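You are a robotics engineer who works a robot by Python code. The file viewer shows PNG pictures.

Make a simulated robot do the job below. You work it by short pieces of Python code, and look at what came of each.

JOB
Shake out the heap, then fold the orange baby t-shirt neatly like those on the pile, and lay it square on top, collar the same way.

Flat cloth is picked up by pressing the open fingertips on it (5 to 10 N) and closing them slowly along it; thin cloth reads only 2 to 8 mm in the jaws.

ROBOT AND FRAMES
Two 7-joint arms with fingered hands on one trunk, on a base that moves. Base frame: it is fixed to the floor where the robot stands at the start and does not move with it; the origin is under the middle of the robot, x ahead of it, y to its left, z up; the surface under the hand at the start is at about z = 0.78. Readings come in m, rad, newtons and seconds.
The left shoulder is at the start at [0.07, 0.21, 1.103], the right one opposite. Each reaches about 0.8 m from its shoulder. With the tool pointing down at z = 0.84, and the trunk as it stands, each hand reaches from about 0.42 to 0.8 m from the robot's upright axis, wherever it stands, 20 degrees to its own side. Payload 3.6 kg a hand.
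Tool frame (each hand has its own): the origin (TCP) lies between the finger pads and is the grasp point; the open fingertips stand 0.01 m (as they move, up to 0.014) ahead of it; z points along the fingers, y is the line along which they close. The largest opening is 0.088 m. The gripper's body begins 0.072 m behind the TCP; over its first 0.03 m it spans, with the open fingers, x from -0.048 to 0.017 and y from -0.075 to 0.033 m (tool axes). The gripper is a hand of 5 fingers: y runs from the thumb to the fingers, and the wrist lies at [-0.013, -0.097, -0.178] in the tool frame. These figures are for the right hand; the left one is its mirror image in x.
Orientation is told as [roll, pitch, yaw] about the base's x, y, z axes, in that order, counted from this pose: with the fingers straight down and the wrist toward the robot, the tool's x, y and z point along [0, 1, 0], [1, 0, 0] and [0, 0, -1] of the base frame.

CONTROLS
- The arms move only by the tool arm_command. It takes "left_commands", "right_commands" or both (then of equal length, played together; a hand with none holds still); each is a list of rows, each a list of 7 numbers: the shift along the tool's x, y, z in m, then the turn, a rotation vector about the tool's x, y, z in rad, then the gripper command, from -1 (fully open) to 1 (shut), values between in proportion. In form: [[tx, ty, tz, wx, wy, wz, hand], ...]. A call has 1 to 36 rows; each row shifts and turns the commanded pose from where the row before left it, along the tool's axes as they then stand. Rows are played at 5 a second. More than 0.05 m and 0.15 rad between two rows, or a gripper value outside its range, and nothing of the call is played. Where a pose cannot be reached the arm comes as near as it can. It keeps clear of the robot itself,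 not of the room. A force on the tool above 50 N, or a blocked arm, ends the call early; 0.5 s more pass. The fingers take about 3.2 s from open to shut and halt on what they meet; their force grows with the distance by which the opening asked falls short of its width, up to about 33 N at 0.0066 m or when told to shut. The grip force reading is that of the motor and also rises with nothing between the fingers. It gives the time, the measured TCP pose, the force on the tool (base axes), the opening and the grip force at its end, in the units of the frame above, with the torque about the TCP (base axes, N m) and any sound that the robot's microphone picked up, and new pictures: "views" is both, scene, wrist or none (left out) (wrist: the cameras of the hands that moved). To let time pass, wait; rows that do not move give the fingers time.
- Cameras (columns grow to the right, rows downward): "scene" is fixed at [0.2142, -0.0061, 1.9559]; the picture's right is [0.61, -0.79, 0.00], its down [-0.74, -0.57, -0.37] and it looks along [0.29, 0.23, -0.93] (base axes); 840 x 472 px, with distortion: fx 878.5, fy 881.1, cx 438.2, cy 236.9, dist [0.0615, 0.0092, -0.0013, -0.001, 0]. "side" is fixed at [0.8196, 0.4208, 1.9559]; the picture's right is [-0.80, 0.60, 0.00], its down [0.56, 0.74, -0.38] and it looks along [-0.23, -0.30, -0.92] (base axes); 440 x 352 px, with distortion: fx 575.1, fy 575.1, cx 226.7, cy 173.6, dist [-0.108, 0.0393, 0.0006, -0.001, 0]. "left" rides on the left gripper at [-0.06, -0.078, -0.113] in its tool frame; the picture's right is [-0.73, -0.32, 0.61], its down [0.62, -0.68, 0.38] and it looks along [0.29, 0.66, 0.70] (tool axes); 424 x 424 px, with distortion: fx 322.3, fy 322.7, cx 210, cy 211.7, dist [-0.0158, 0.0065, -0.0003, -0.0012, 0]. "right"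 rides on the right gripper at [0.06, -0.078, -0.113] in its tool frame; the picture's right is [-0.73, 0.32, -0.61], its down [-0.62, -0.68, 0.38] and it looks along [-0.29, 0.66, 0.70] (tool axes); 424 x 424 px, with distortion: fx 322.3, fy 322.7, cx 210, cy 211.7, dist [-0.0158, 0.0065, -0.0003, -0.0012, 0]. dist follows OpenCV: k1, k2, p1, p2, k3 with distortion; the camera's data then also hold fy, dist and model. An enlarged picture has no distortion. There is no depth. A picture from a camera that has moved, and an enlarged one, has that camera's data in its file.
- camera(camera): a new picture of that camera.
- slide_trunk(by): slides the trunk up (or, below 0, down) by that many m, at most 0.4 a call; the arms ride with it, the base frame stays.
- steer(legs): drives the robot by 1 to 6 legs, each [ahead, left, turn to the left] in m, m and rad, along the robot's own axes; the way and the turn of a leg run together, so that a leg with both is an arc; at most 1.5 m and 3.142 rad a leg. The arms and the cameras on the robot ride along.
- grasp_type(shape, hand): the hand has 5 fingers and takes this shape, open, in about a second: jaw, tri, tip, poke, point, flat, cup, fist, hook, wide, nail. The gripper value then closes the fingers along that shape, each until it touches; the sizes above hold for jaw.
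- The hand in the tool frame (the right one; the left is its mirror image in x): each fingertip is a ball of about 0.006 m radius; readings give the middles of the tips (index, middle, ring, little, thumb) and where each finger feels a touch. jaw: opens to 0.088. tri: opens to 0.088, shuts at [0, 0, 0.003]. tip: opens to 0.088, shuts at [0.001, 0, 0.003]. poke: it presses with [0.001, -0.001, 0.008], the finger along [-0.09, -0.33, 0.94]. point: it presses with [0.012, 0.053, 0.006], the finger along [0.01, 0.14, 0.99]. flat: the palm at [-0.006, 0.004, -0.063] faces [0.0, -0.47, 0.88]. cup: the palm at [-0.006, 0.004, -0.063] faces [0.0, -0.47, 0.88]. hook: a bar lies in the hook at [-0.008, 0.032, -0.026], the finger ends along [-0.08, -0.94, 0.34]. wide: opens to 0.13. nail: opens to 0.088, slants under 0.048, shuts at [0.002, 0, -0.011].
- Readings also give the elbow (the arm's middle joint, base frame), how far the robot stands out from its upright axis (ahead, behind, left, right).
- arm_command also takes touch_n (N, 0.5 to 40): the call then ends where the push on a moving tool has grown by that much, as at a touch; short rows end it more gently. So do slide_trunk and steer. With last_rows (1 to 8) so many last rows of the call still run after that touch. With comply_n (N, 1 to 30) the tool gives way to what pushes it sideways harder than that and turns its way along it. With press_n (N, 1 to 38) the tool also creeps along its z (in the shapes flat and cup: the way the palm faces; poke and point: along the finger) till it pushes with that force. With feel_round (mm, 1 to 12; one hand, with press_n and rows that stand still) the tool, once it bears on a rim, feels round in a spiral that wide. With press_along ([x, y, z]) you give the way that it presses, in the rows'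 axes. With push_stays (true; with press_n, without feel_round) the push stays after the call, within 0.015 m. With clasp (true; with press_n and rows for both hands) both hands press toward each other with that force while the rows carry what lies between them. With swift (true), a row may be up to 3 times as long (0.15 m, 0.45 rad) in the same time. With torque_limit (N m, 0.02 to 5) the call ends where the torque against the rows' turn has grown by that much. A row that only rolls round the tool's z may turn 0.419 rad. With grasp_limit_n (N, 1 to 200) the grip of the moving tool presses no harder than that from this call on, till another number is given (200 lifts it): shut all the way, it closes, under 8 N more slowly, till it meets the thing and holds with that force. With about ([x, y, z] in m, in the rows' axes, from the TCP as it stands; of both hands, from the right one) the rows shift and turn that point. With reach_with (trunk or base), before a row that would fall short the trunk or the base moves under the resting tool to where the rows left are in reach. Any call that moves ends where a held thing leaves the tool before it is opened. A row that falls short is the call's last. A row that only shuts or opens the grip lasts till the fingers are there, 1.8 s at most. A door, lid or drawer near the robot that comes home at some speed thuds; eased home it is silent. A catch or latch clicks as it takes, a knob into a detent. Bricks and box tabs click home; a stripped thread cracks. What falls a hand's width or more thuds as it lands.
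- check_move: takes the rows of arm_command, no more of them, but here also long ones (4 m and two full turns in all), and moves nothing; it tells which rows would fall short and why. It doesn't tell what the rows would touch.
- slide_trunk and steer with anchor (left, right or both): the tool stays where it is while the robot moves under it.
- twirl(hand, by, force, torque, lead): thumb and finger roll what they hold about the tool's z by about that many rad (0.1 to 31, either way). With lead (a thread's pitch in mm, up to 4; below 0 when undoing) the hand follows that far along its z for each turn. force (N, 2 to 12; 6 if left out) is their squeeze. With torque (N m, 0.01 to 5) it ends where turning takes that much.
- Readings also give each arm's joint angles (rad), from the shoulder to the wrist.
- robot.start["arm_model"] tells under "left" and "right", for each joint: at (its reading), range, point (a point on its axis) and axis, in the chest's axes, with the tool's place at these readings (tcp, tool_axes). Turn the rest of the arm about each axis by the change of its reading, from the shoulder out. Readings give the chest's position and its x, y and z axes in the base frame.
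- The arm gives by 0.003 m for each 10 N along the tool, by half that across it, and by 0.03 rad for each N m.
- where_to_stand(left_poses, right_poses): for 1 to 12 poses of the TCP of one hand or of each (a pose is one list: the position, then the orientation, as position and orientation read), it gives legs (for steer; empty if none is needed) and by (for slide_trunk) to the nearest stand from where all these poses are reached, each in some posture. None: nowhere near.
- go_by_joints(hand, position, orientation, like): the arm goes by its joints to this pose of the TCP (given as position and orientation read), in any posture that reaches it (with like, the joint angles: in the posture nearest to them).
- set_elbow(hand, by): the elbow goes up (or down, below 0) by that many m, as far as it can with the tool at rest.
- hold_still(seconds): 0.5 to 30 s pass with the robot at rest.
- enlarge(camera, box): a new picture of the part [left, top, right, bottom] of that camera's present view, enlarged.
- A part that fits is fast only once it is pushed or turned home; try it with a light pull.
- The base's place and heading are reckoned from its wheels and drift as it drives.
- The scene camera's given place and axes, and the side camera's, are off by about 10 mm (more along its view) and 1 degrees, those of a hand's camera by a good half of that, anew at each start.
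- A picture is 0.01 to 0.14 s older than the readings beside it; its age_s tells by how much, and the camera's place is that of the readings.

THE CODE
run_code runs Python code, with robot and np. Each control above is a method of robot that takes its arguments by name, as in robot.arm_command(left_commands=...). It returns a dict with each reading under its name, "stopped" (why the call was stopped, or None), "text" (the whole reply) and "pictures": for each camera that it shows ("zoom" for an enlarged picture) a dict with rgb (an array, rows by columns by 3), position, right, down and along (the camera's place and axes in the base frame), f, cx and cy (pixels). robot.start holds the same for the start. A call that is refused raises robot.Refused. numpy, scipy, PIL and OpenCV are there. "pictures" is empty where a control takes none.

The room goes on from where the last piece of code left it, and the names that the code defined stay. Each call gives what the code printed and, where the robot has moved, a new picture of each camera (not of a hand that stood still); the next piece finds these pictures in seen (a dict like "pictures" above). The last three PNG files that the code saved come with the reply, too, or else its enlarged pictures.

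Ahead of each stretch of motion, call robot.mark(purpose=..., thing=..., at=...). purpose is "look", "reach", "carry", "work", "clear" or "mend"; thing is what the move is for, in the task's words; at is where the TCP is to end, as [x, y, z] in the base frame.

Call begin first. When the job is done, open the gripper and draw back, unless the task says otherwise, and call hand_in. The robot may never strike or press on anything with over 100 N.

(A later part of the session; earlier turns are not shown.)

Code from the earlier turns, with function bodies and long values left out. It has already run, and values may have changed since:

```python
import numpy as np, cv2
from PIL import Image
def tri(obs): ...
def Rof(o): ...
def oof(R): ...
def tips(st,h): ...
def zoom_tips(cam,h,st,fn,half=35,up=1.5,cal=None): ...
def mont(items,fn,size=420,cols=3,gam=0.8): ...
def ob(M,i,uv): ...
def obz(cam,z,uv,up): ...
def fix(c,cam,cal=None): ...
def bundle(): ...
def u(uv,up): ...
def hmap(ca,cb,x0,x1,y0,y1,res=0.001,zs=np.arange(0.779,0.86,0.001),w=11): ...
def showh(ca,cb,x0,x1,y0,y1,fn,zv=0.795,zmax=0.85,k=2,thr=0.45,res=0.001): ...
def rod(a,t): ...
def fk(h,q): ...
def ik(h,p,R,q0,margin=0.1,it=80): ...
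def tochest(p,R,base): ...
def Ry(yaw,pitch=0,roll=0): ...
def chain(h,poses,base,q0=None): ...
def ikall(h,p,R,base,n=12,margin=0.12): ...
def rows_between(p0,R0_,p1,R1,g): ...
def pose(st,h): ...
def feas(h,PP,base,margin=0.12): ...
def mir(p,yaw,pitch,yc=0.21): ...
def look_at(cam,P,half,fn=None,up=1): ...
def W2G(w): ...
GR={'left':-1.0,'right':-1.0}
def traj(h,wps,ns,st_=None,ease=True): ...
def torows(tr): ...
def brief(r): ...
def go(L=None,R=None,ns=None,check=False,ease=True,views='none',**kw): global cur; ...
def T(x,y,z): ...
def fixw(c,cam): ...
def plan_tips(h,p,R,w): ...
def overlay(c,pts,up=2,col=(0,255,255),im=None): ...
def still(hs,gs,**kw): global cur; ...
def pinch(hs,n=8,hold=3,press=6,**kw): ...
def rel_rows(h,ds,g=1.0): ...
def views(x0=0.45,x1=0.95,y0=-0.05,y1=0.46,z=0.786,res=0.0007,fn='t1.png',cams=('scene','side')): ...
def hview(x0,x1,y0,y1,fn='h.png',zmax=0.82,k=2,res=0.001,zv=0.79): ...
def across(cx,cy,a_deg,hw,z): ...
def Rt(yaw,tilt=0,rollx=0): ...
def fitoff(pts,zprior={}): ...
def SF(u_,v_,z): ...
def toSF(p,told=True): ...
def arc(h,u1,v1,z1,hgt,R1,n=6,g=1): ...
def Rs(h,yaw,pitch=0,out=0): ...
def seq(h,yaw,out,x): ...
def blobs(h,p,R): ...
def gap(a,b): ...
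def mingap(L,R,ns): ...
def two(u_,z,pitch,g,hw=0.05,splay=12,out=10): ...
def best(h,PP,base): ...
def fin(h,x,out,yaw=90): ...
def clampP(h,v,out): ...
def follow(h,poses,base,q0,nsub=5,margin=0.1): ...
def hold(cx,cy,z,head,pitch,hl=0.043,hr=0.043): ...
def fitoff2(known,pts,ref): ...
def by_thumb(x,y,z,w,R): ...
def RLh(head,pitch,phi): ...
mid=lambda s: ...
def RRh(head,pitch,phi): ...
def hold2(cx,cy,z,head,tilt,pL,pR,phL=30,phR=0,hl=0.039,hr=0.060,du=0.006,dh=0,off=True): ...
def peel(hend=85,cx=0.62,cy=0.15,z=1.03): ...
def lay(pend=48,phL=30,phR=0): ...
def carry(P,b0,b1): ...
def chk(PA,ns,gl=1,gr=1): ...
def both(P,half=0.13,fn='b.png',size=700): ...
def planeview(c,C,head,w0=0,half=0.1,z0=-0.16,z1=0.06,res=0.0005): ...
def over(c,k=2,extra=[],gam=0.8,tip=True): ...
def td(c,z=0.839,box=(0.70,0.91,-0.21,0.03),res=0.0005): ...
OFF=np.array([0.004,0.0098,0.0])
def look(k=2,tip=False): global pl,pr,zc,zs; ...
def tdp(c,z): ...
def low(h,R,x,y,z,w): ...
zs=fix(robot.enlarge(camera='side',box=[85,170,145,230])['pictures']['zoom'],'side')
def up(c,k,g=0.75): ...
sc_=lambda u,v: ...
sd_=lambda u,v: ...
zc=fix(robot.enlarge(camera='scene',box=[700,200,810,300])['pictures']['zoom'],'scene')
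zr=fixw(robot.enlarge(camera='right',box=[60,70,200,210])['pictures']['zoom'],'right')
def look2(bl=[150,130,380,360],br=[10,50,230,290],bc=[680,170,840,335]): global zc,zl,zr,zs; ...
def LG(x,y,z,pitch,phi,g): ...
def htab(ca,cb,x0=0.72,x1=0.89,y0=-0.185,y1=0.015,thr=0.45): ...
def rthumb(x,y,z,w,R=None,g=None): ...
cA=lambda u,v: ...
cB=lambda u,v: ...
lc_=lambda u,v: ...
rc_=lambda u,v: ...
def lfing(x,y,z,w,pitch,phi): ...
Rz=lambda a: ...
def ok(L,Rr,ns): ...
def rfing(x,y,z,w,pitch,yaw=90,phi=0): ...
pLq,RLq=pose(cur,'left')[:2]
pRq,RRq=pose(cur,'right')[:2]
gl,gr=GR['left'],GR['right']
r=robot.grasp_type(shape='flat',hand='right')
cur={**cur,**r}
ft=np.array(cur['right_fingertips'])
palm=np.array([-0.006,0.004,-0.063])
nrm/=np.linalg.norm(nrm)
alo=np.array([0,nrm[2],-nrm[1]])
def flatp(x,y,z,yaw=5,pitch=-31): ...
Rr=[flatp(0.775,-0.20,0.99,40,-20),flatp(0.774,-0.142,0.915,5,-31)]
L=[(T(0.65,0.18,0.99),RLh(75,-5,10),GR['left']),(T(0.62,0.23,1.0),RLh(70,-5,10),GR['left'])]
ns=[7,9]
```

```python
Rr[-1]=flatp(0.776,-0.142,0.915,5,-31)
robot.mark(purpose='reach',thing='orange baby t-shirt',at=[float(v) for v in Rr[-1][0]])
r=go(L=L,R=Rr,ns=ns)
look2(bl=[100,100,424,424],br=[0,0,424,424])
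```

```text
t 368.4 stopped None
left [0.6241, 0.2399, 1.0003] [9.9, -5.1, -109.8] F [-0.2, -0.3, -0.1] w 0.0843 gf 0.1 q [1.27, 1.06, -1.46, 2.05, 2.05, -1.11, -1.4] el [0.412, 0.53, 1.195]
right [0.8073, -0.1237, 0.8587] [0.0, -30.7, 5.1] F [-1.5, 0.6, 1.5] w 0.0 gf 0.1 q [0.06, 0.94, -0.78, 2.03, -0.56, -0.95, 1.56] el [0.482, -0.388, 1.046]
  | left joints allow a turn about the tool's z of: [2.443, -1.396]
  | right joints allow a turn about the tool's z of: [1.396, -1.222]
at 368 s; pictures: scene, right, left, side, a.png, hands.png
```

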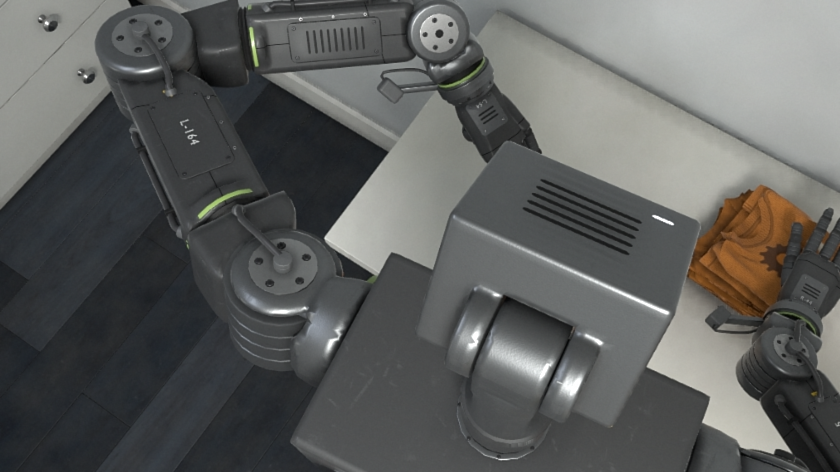

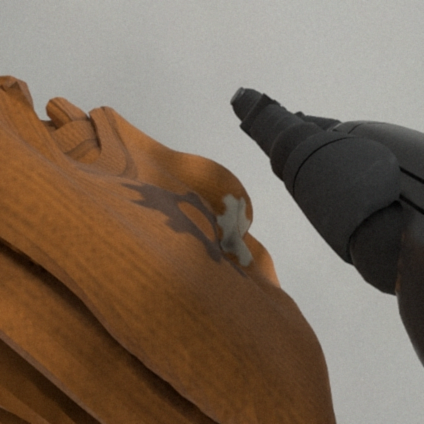

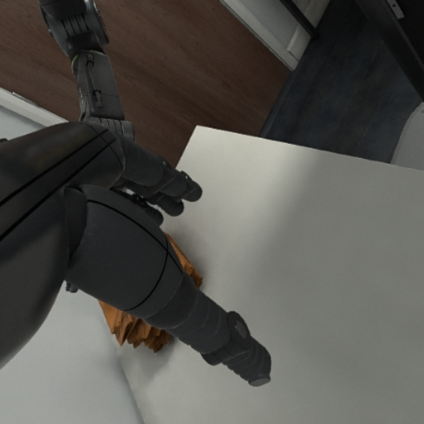

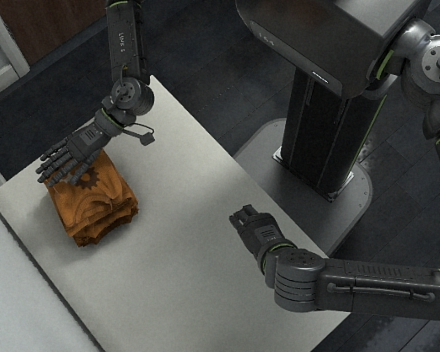

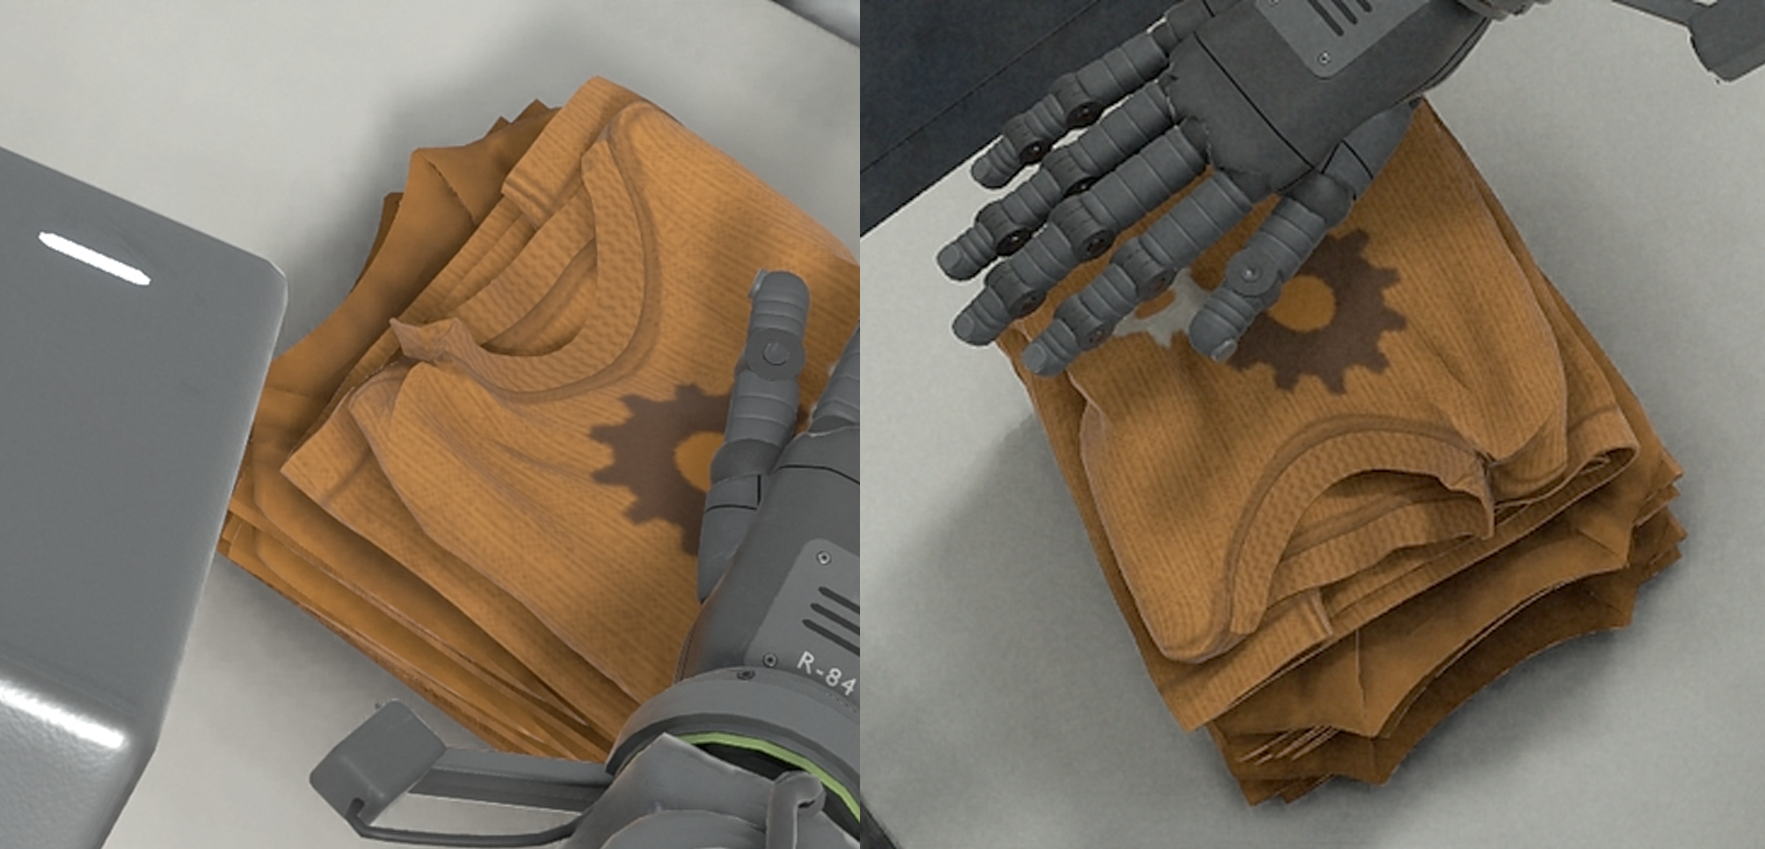

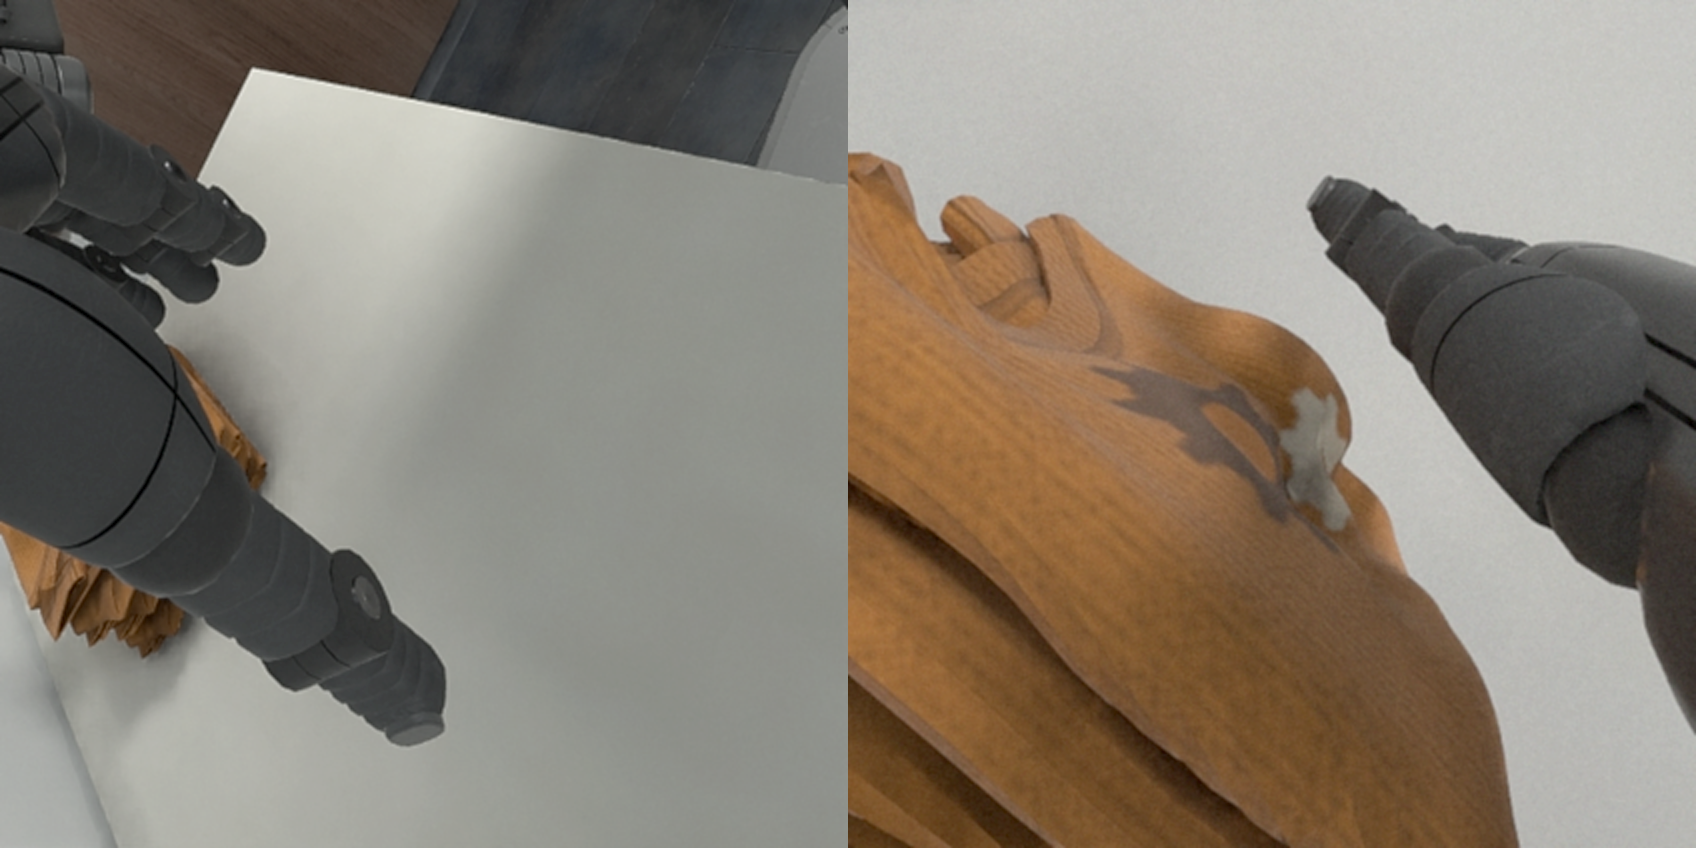

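```python
Rr=[flatp(0.777,-0.142,0.895),flatp(0.777,-0.133,0.875),flatp(0.777,-0.129,0.858)]
robot.mark(purpose='work',thing='orange baby t-shirt',at=[float(v) for v in Rr[-1][0]])
r=go(R=Rr,ns=[3,4,5],touch_n=7)
p,R=pose(cur,'right')[:2]; print('palm',np.round(p-OFF+R@palm,4)); print(np.round(tips(cur,'right')-OFF,4),r.get('right_touch'),cur['right_wrist_torque'])
look2(bl=[100,100,424,424],br=[0,0,424,424])
```

```text
t 371.7 stopped None
left [0.6241, 0.24, 1.0003] [9.9, -5.1, -109.8] F [-0.2, -0.3, 0.1] w 0.0843 gf 0.2 q [1.28, 1.06, -1.46, 2.05, 2.05, -1.12, -1.4] el [0.413, 0.529, 1.194]
right [0.8097, -0.1112, 0.8037] [0.0, -30.7, 5.1] F [-0.3, -1.7, 7.6] w 0.0807 gf 0.0 q [0.06, 0.81, -0.82, 1.83, -0.72, -0.87, 1.64] el [0.477, -0.36, 1.016]
  | right joints allow a turn about the tool's z of: [1.571, -4.712]
palm [ 0.7776 -0.1295  0.8599]
[[ 0.8624 -0.1071  0.8626]
 [ 0.8739 -0.1241  0.8638]
 [ 0.8682 -0.1437  0.8656]
 [ 0.8482 -0.1631  0.8625]
 [ 0.8236 -0.0853  0.8622]] None [0.06, 0.32, 0.1]
at 372 s; pictures: scene, right, side, a.png, hands.png
```

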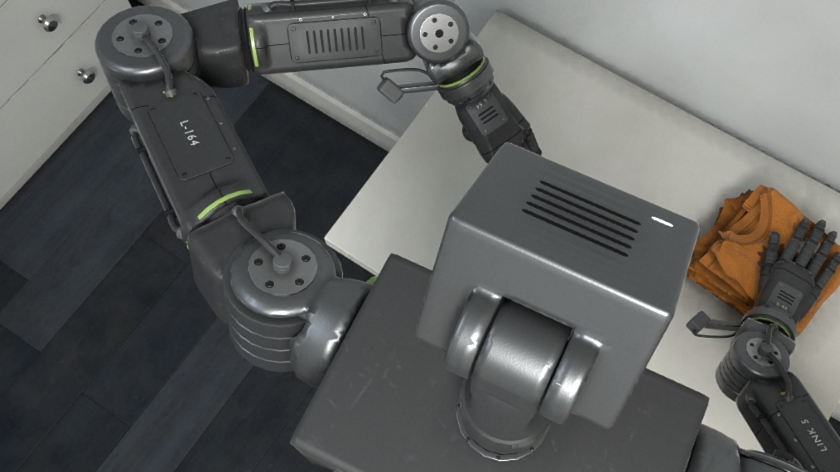

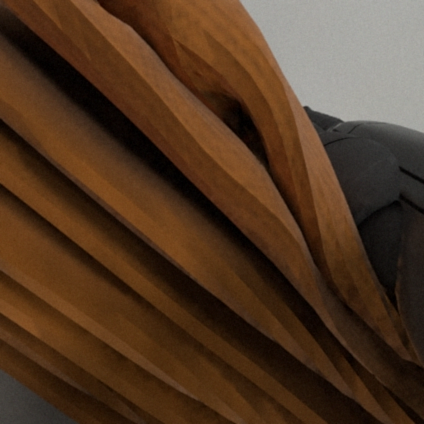

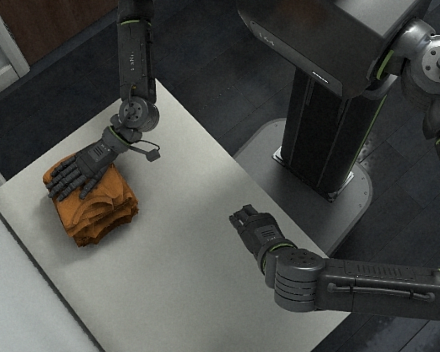

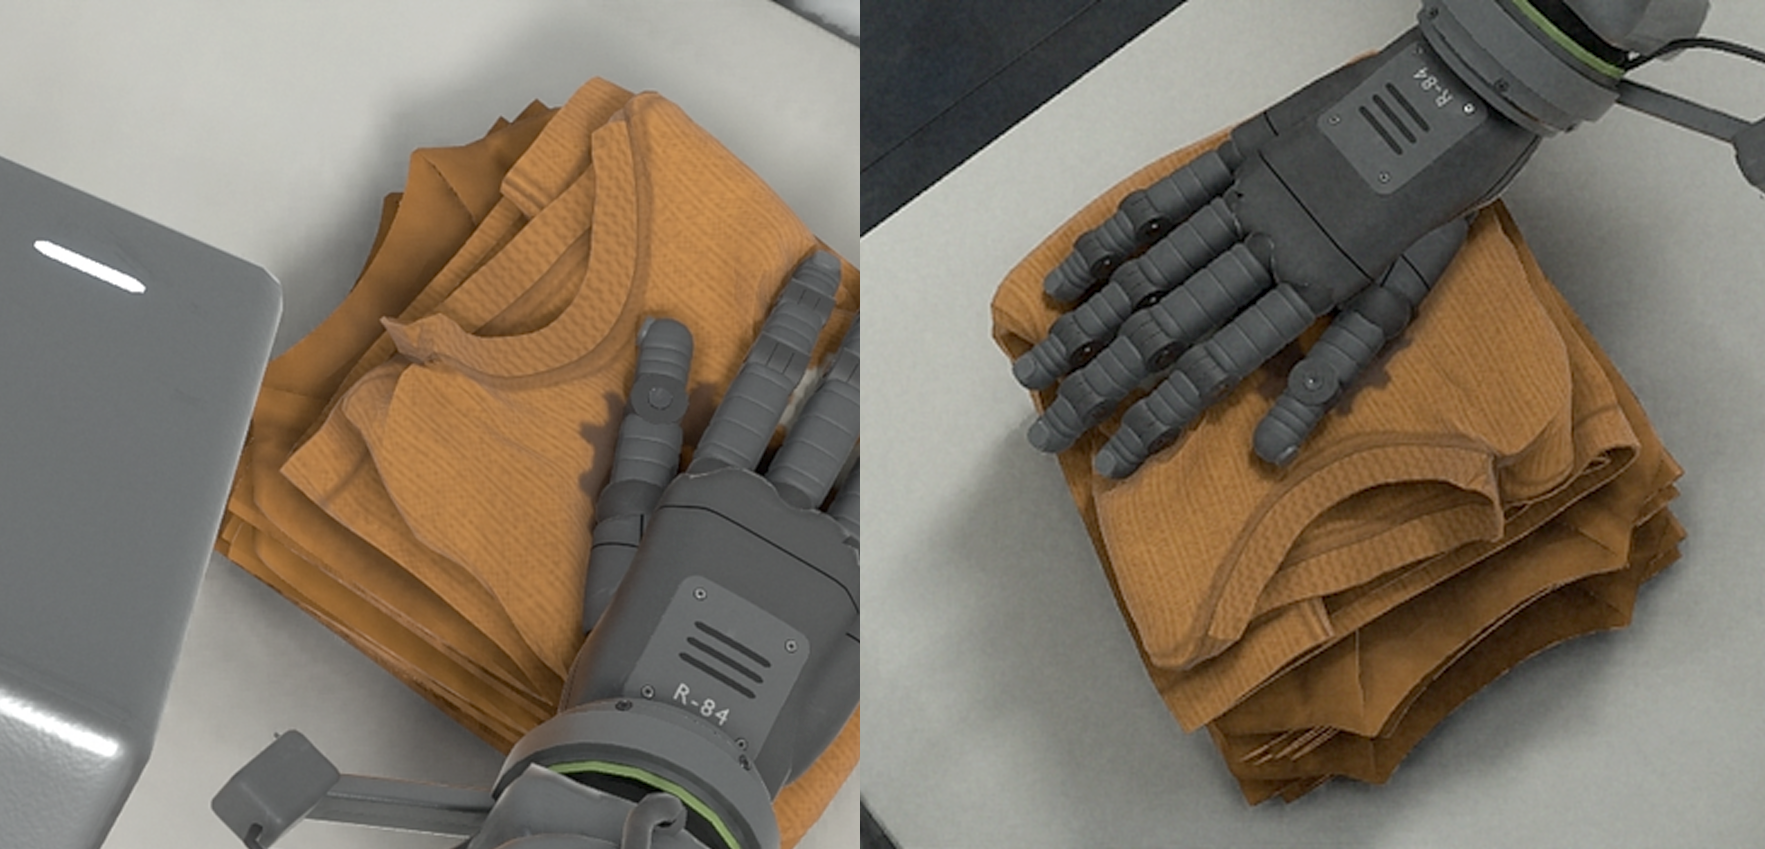

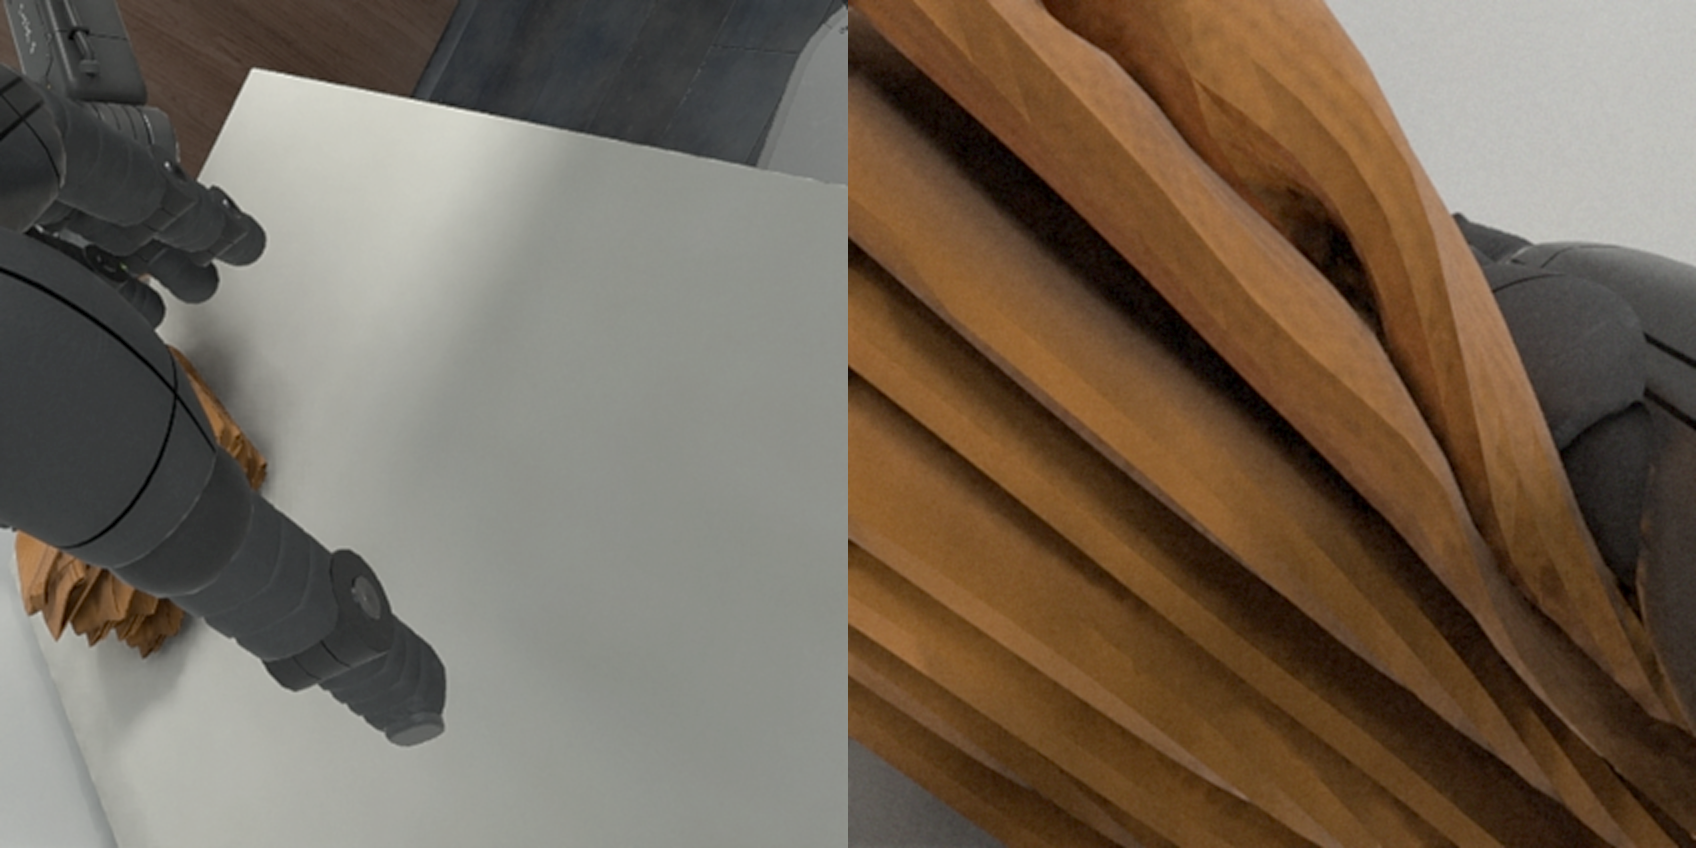

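```python
Rr=[flatp(0.777,-0.128,0.895),flatp(0.778,-0.105,0.915),flatp(0.780,-0.078,0.905)]
robot.mark(purpose='work',thing='orange baby t-shirt',at=[float(v) for v in Rr[-1][0]])
r=go(R=Rr,ns=[4,3,3])
look2(bl=[100,100,424,424],br=[0,0,424,424])
H,Q=htab(zc,zs,y0=-0.195,y1=-0.105,thr=0.5)
```

```text
t 374.4 stopped None
left [0.6242, 0.2403, 1.0004] [9.9, -5.1, -109.8] F [-0.3, -0.2, 0.1] w 0.0843 gf 0.1 q [1.28, 1.06, -1.46, 2.05, 2.05, -1.12, -1.4] el [0.412, 0.53, 1.194]
right [0.8125, -0.0592, 0.8471] [-0.5, -31.4, 5.3] F [-1.3, 0.7, 1.3] w 0.0807 gf 0.0 q [0.14, 0.73, -0.85, 1.94, -0.62, -1.02, 1.45] el [0.493, -0.336, 1.003]
  | right joints allow a turn about the tool's z of: [1.222, -1.745]
   y  -110 -120 -130 -140 -150 -160 -170 -180 -190
0.885   40   18    5   36   18   10   20    -    -
0.875   43   59   50   23   18   16   23   24   15
0.865   22    -    -    -   66   17   23   25   22
0.855    -    -    -    -    -    -   27   24   23
0.845   66    9    -   39   31   29   27   21   21
0.835   31    -    -   50   31   29   23   19   19
0.825   33    -    -   36   32   30   28   19   19
0.815   34    -    -    -   32   30   29   20   20
0.805   36   58    -   20   31   31   22   21   21
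0.795    -   66   34   34   33   32   22   21   21
0.785    -   66   50   46   34   61   23   22   22
0.775    -    -   60   30   34   34   23   22   22
0.765   23   66   62   40   34   33   22   20   15
0.755   25    -   64   59   33   31   20   19   14
0.745    -    -    -   33   66   31   20   19   25
0.735    -    -    -    -    -    -    -   28   27
0.725    1   66    -    -    -    -   32   31   29
at 374 s; pictures: scene, right, side, a.png, hands.png
```

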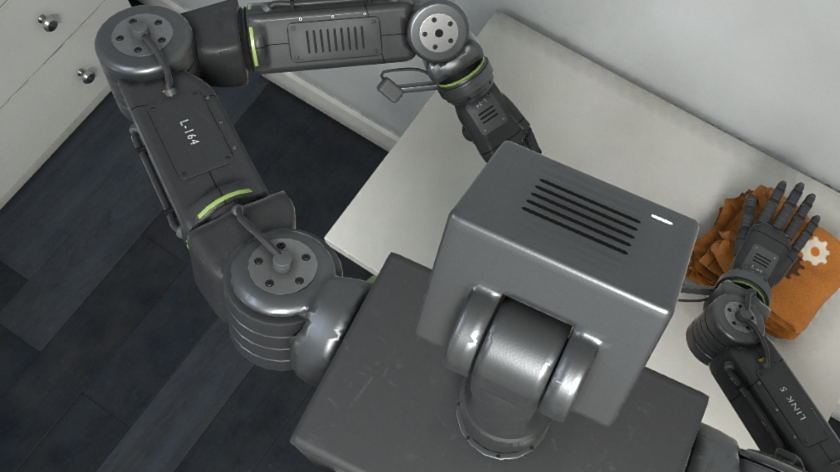

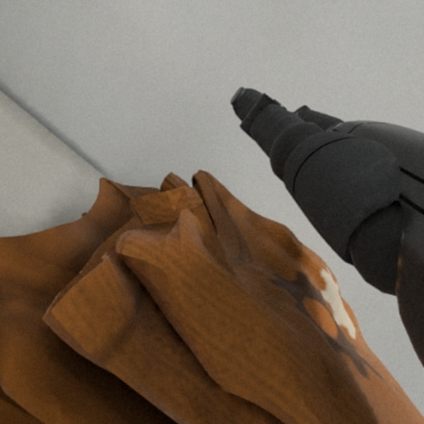

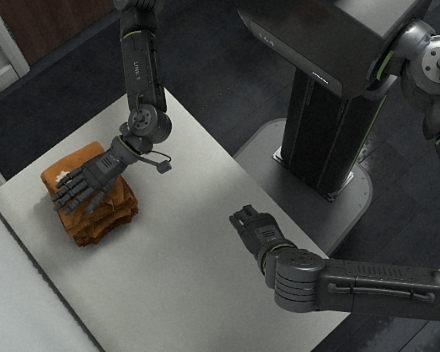

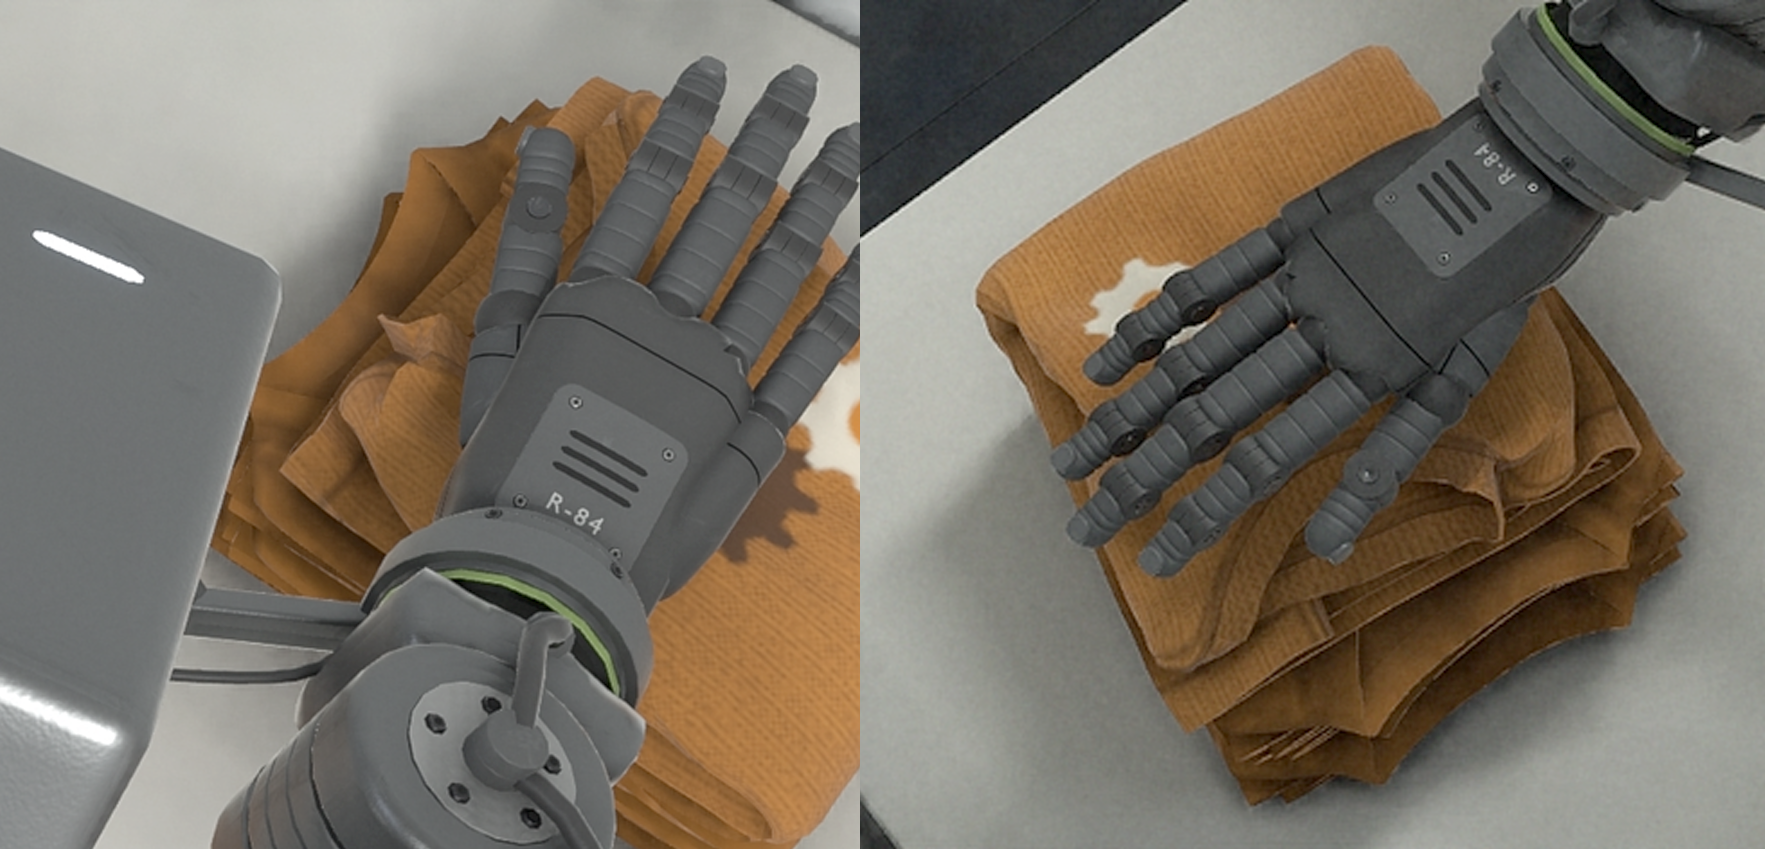

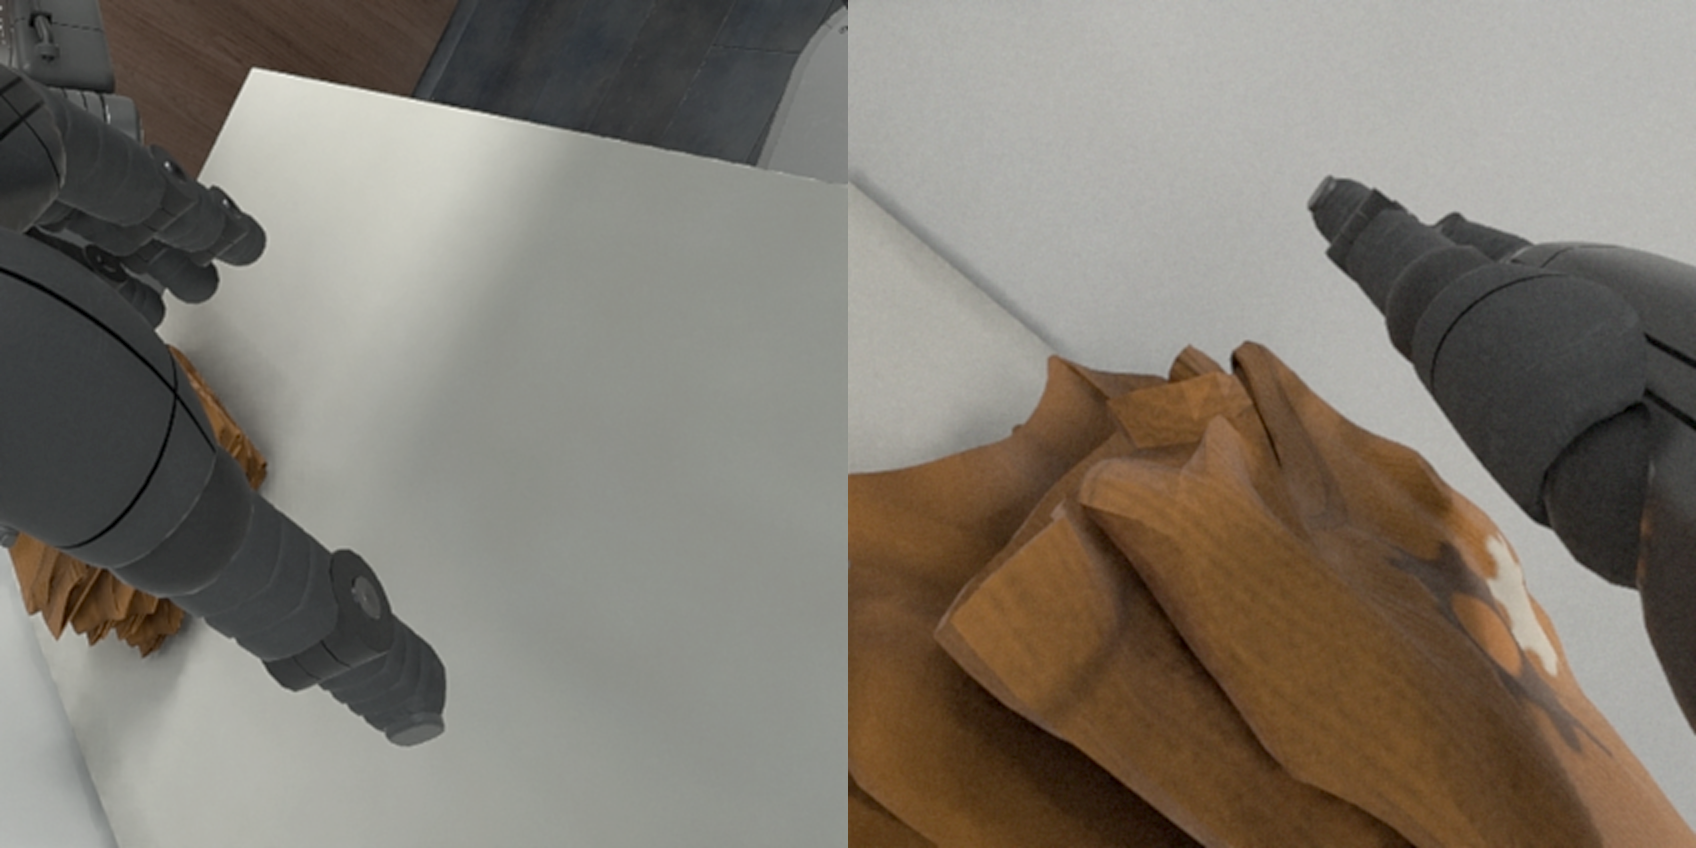

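```python
Rr=[flatp(0.781,-0.076,0.890),flatp(0.776,-0.066,0.872),flatp(0.773,-0.062,0.858)]
robot.mark(purpose='work',thing='orange baby t-shirt',at=[float(v) for v in Rr[-1][0]])
r=go(R=Rr,ns=[2,4,4],touch_n=7)
p,R=pose(cur,'right')[:2]; pm=p-OFF+R@palm; print('palm',np.round(pm,4))
Rr=[flatp(pm[0],pm[1],0.90),flatp(0.74,-0.13,0.98,8,-27),flatp(0.68,-0.27,1.03,10,-20)]
if ok(None,Rr,[4,5,7]):
    robot.mark(purpose='clear',thing='orange baby t-shirt',at=[float(v) for v in Rr[-1][0]])
    r=go(R=Rr,ns=[4,5,7])
    look2(bl=[100,100,424,424],br=[0,0,424,424])
    Image.fromarray(np.vstack([np.hstack([tdp(c,z) for c in(zc,zs)]) for z in(0.850,0.868)])).save('b.png')
    H,Q=htab(zc,zs,y0=-0.195,y1=0.005,thr=0.5)
```

```text
t 377.2 stopped None
left [0.6241, 0.2403, 1.0003] [9.9, -5.1, -109.8] F [0.0, 0.1, 0.0] w 0.0843 gf 0.1 q [1.28, 1.06, -1.46, 2.05, 2.05, -1.12, -1.4] el [0.412, 0.53, 1.194]
right [0.8058, -0.0434, 0.8021] [0.1, -31.0, 5.0] F [0.2, 0.2, 4.1] w 0.0 gf 0.2 q [0.13, 0.64, -0.89, 1.79, -0.74, -0.96, 1.54] el [0.487, -0.313, 0.986]
  | right joints allow a turn about the tool's z of: [1.396, -1.92]
palm [ 0.7734 -0.0618  0.8582]
every row is in reach
t 381.3 stopped None
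left [0.6244, 0.2397, 1.0004] [9.9, -5.1, -109.8] F [-0.1, -0.5, -0.2] w 0.0843 gf 0.0 q [1.27, 1.06, -1.46, 2.04, 2.05, -1.11, -1.4] el [0.413, 0.529, 1.195]
right [0.7004, -0.2523, 0.9685] [0.4, -19.9, 9.7] F [-0.7, 0.8, 1.8] w 0.0807 gf 0.1 q [-0.09, 2.0, -0.94, 2.51, -0.63, -0.87, 2.34] el [0.488, -0.442, 1.346]
  | right joints allow a turn about the tool's z of: [0.0, -2.094]
   y     0  -10  -20  -30  -40  -50  -60  -70  -80  -90 -100 -110 -120 -130 -140 -150 -160 -170 -180 -190
0.885   -4   -4    -   29   15   13   14   16   41   43   40   18   14    6   37    7    -   20    -    -
0.875   -4    -    -   65   18    -    -    -    -    -   55   45   28   51   55   20   18   23   18    -
0.865   -4    -    -    -   20   26   13   -4    -    -    -    -    -   12   26   21   19   23   22   66
0.855   50    -   14   17   19   23   25   25   26   23   36   36   36   13    -    -    -    -   25   65
0.845   51   25   15   17   20   22   30   25   26   32   37   39   39   39   38   32   30   24   22   19
0.835   54   29   -1   46   16   19   22   25   26   27   33   38   38   37   33   31   29   24   21   20
0.825   38   29    5    6   14   16   21   24   25   32   32   35   36   35   32   30   29    -   20   19
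0.815   37    -    5    6   13   19   20   23   26   28   32   34   33   30   30   30   30    -   21   20
0.805   38    -    5   14   20   20   21   24   27   30   33   33   30   29   29   30    -    -   22   21
0.795   39   18   15    5   22   22    0   27   28   32   33   32   32   30   31   33    -   22   22   21
0.785   38   20   19    -   24   44   23   29   29   31   31   31   33   33   33   34    -   23   22   22
0.775   41   19    6   27   26   25   25   49   31   32   32   34   35   35   35   35    -   22   22   20
0.765    -   19    6   28   27   26    -    -   32   32   33   35   35   35    -    -    -   22   21   17
0.755    -   19   16   17   26   26   29   31   32   32   33   33   34   34    -    -    -   21   20   17
0.745    -    -   18   18   19   19   22   22    -   32   32   33   33   33   33    -    -   19   19   26
0.735    -    -    -    -    -   66    1    3    3    -   53   53   47   45   53    -    -    -   28   27
0.725    -    -    -    -    -    8    5    -    -   -4   54    0    -    -    -    -    -    -   31   29
at 381 s; pictures: scene, right, side, a.png, hands.png, b.png
```

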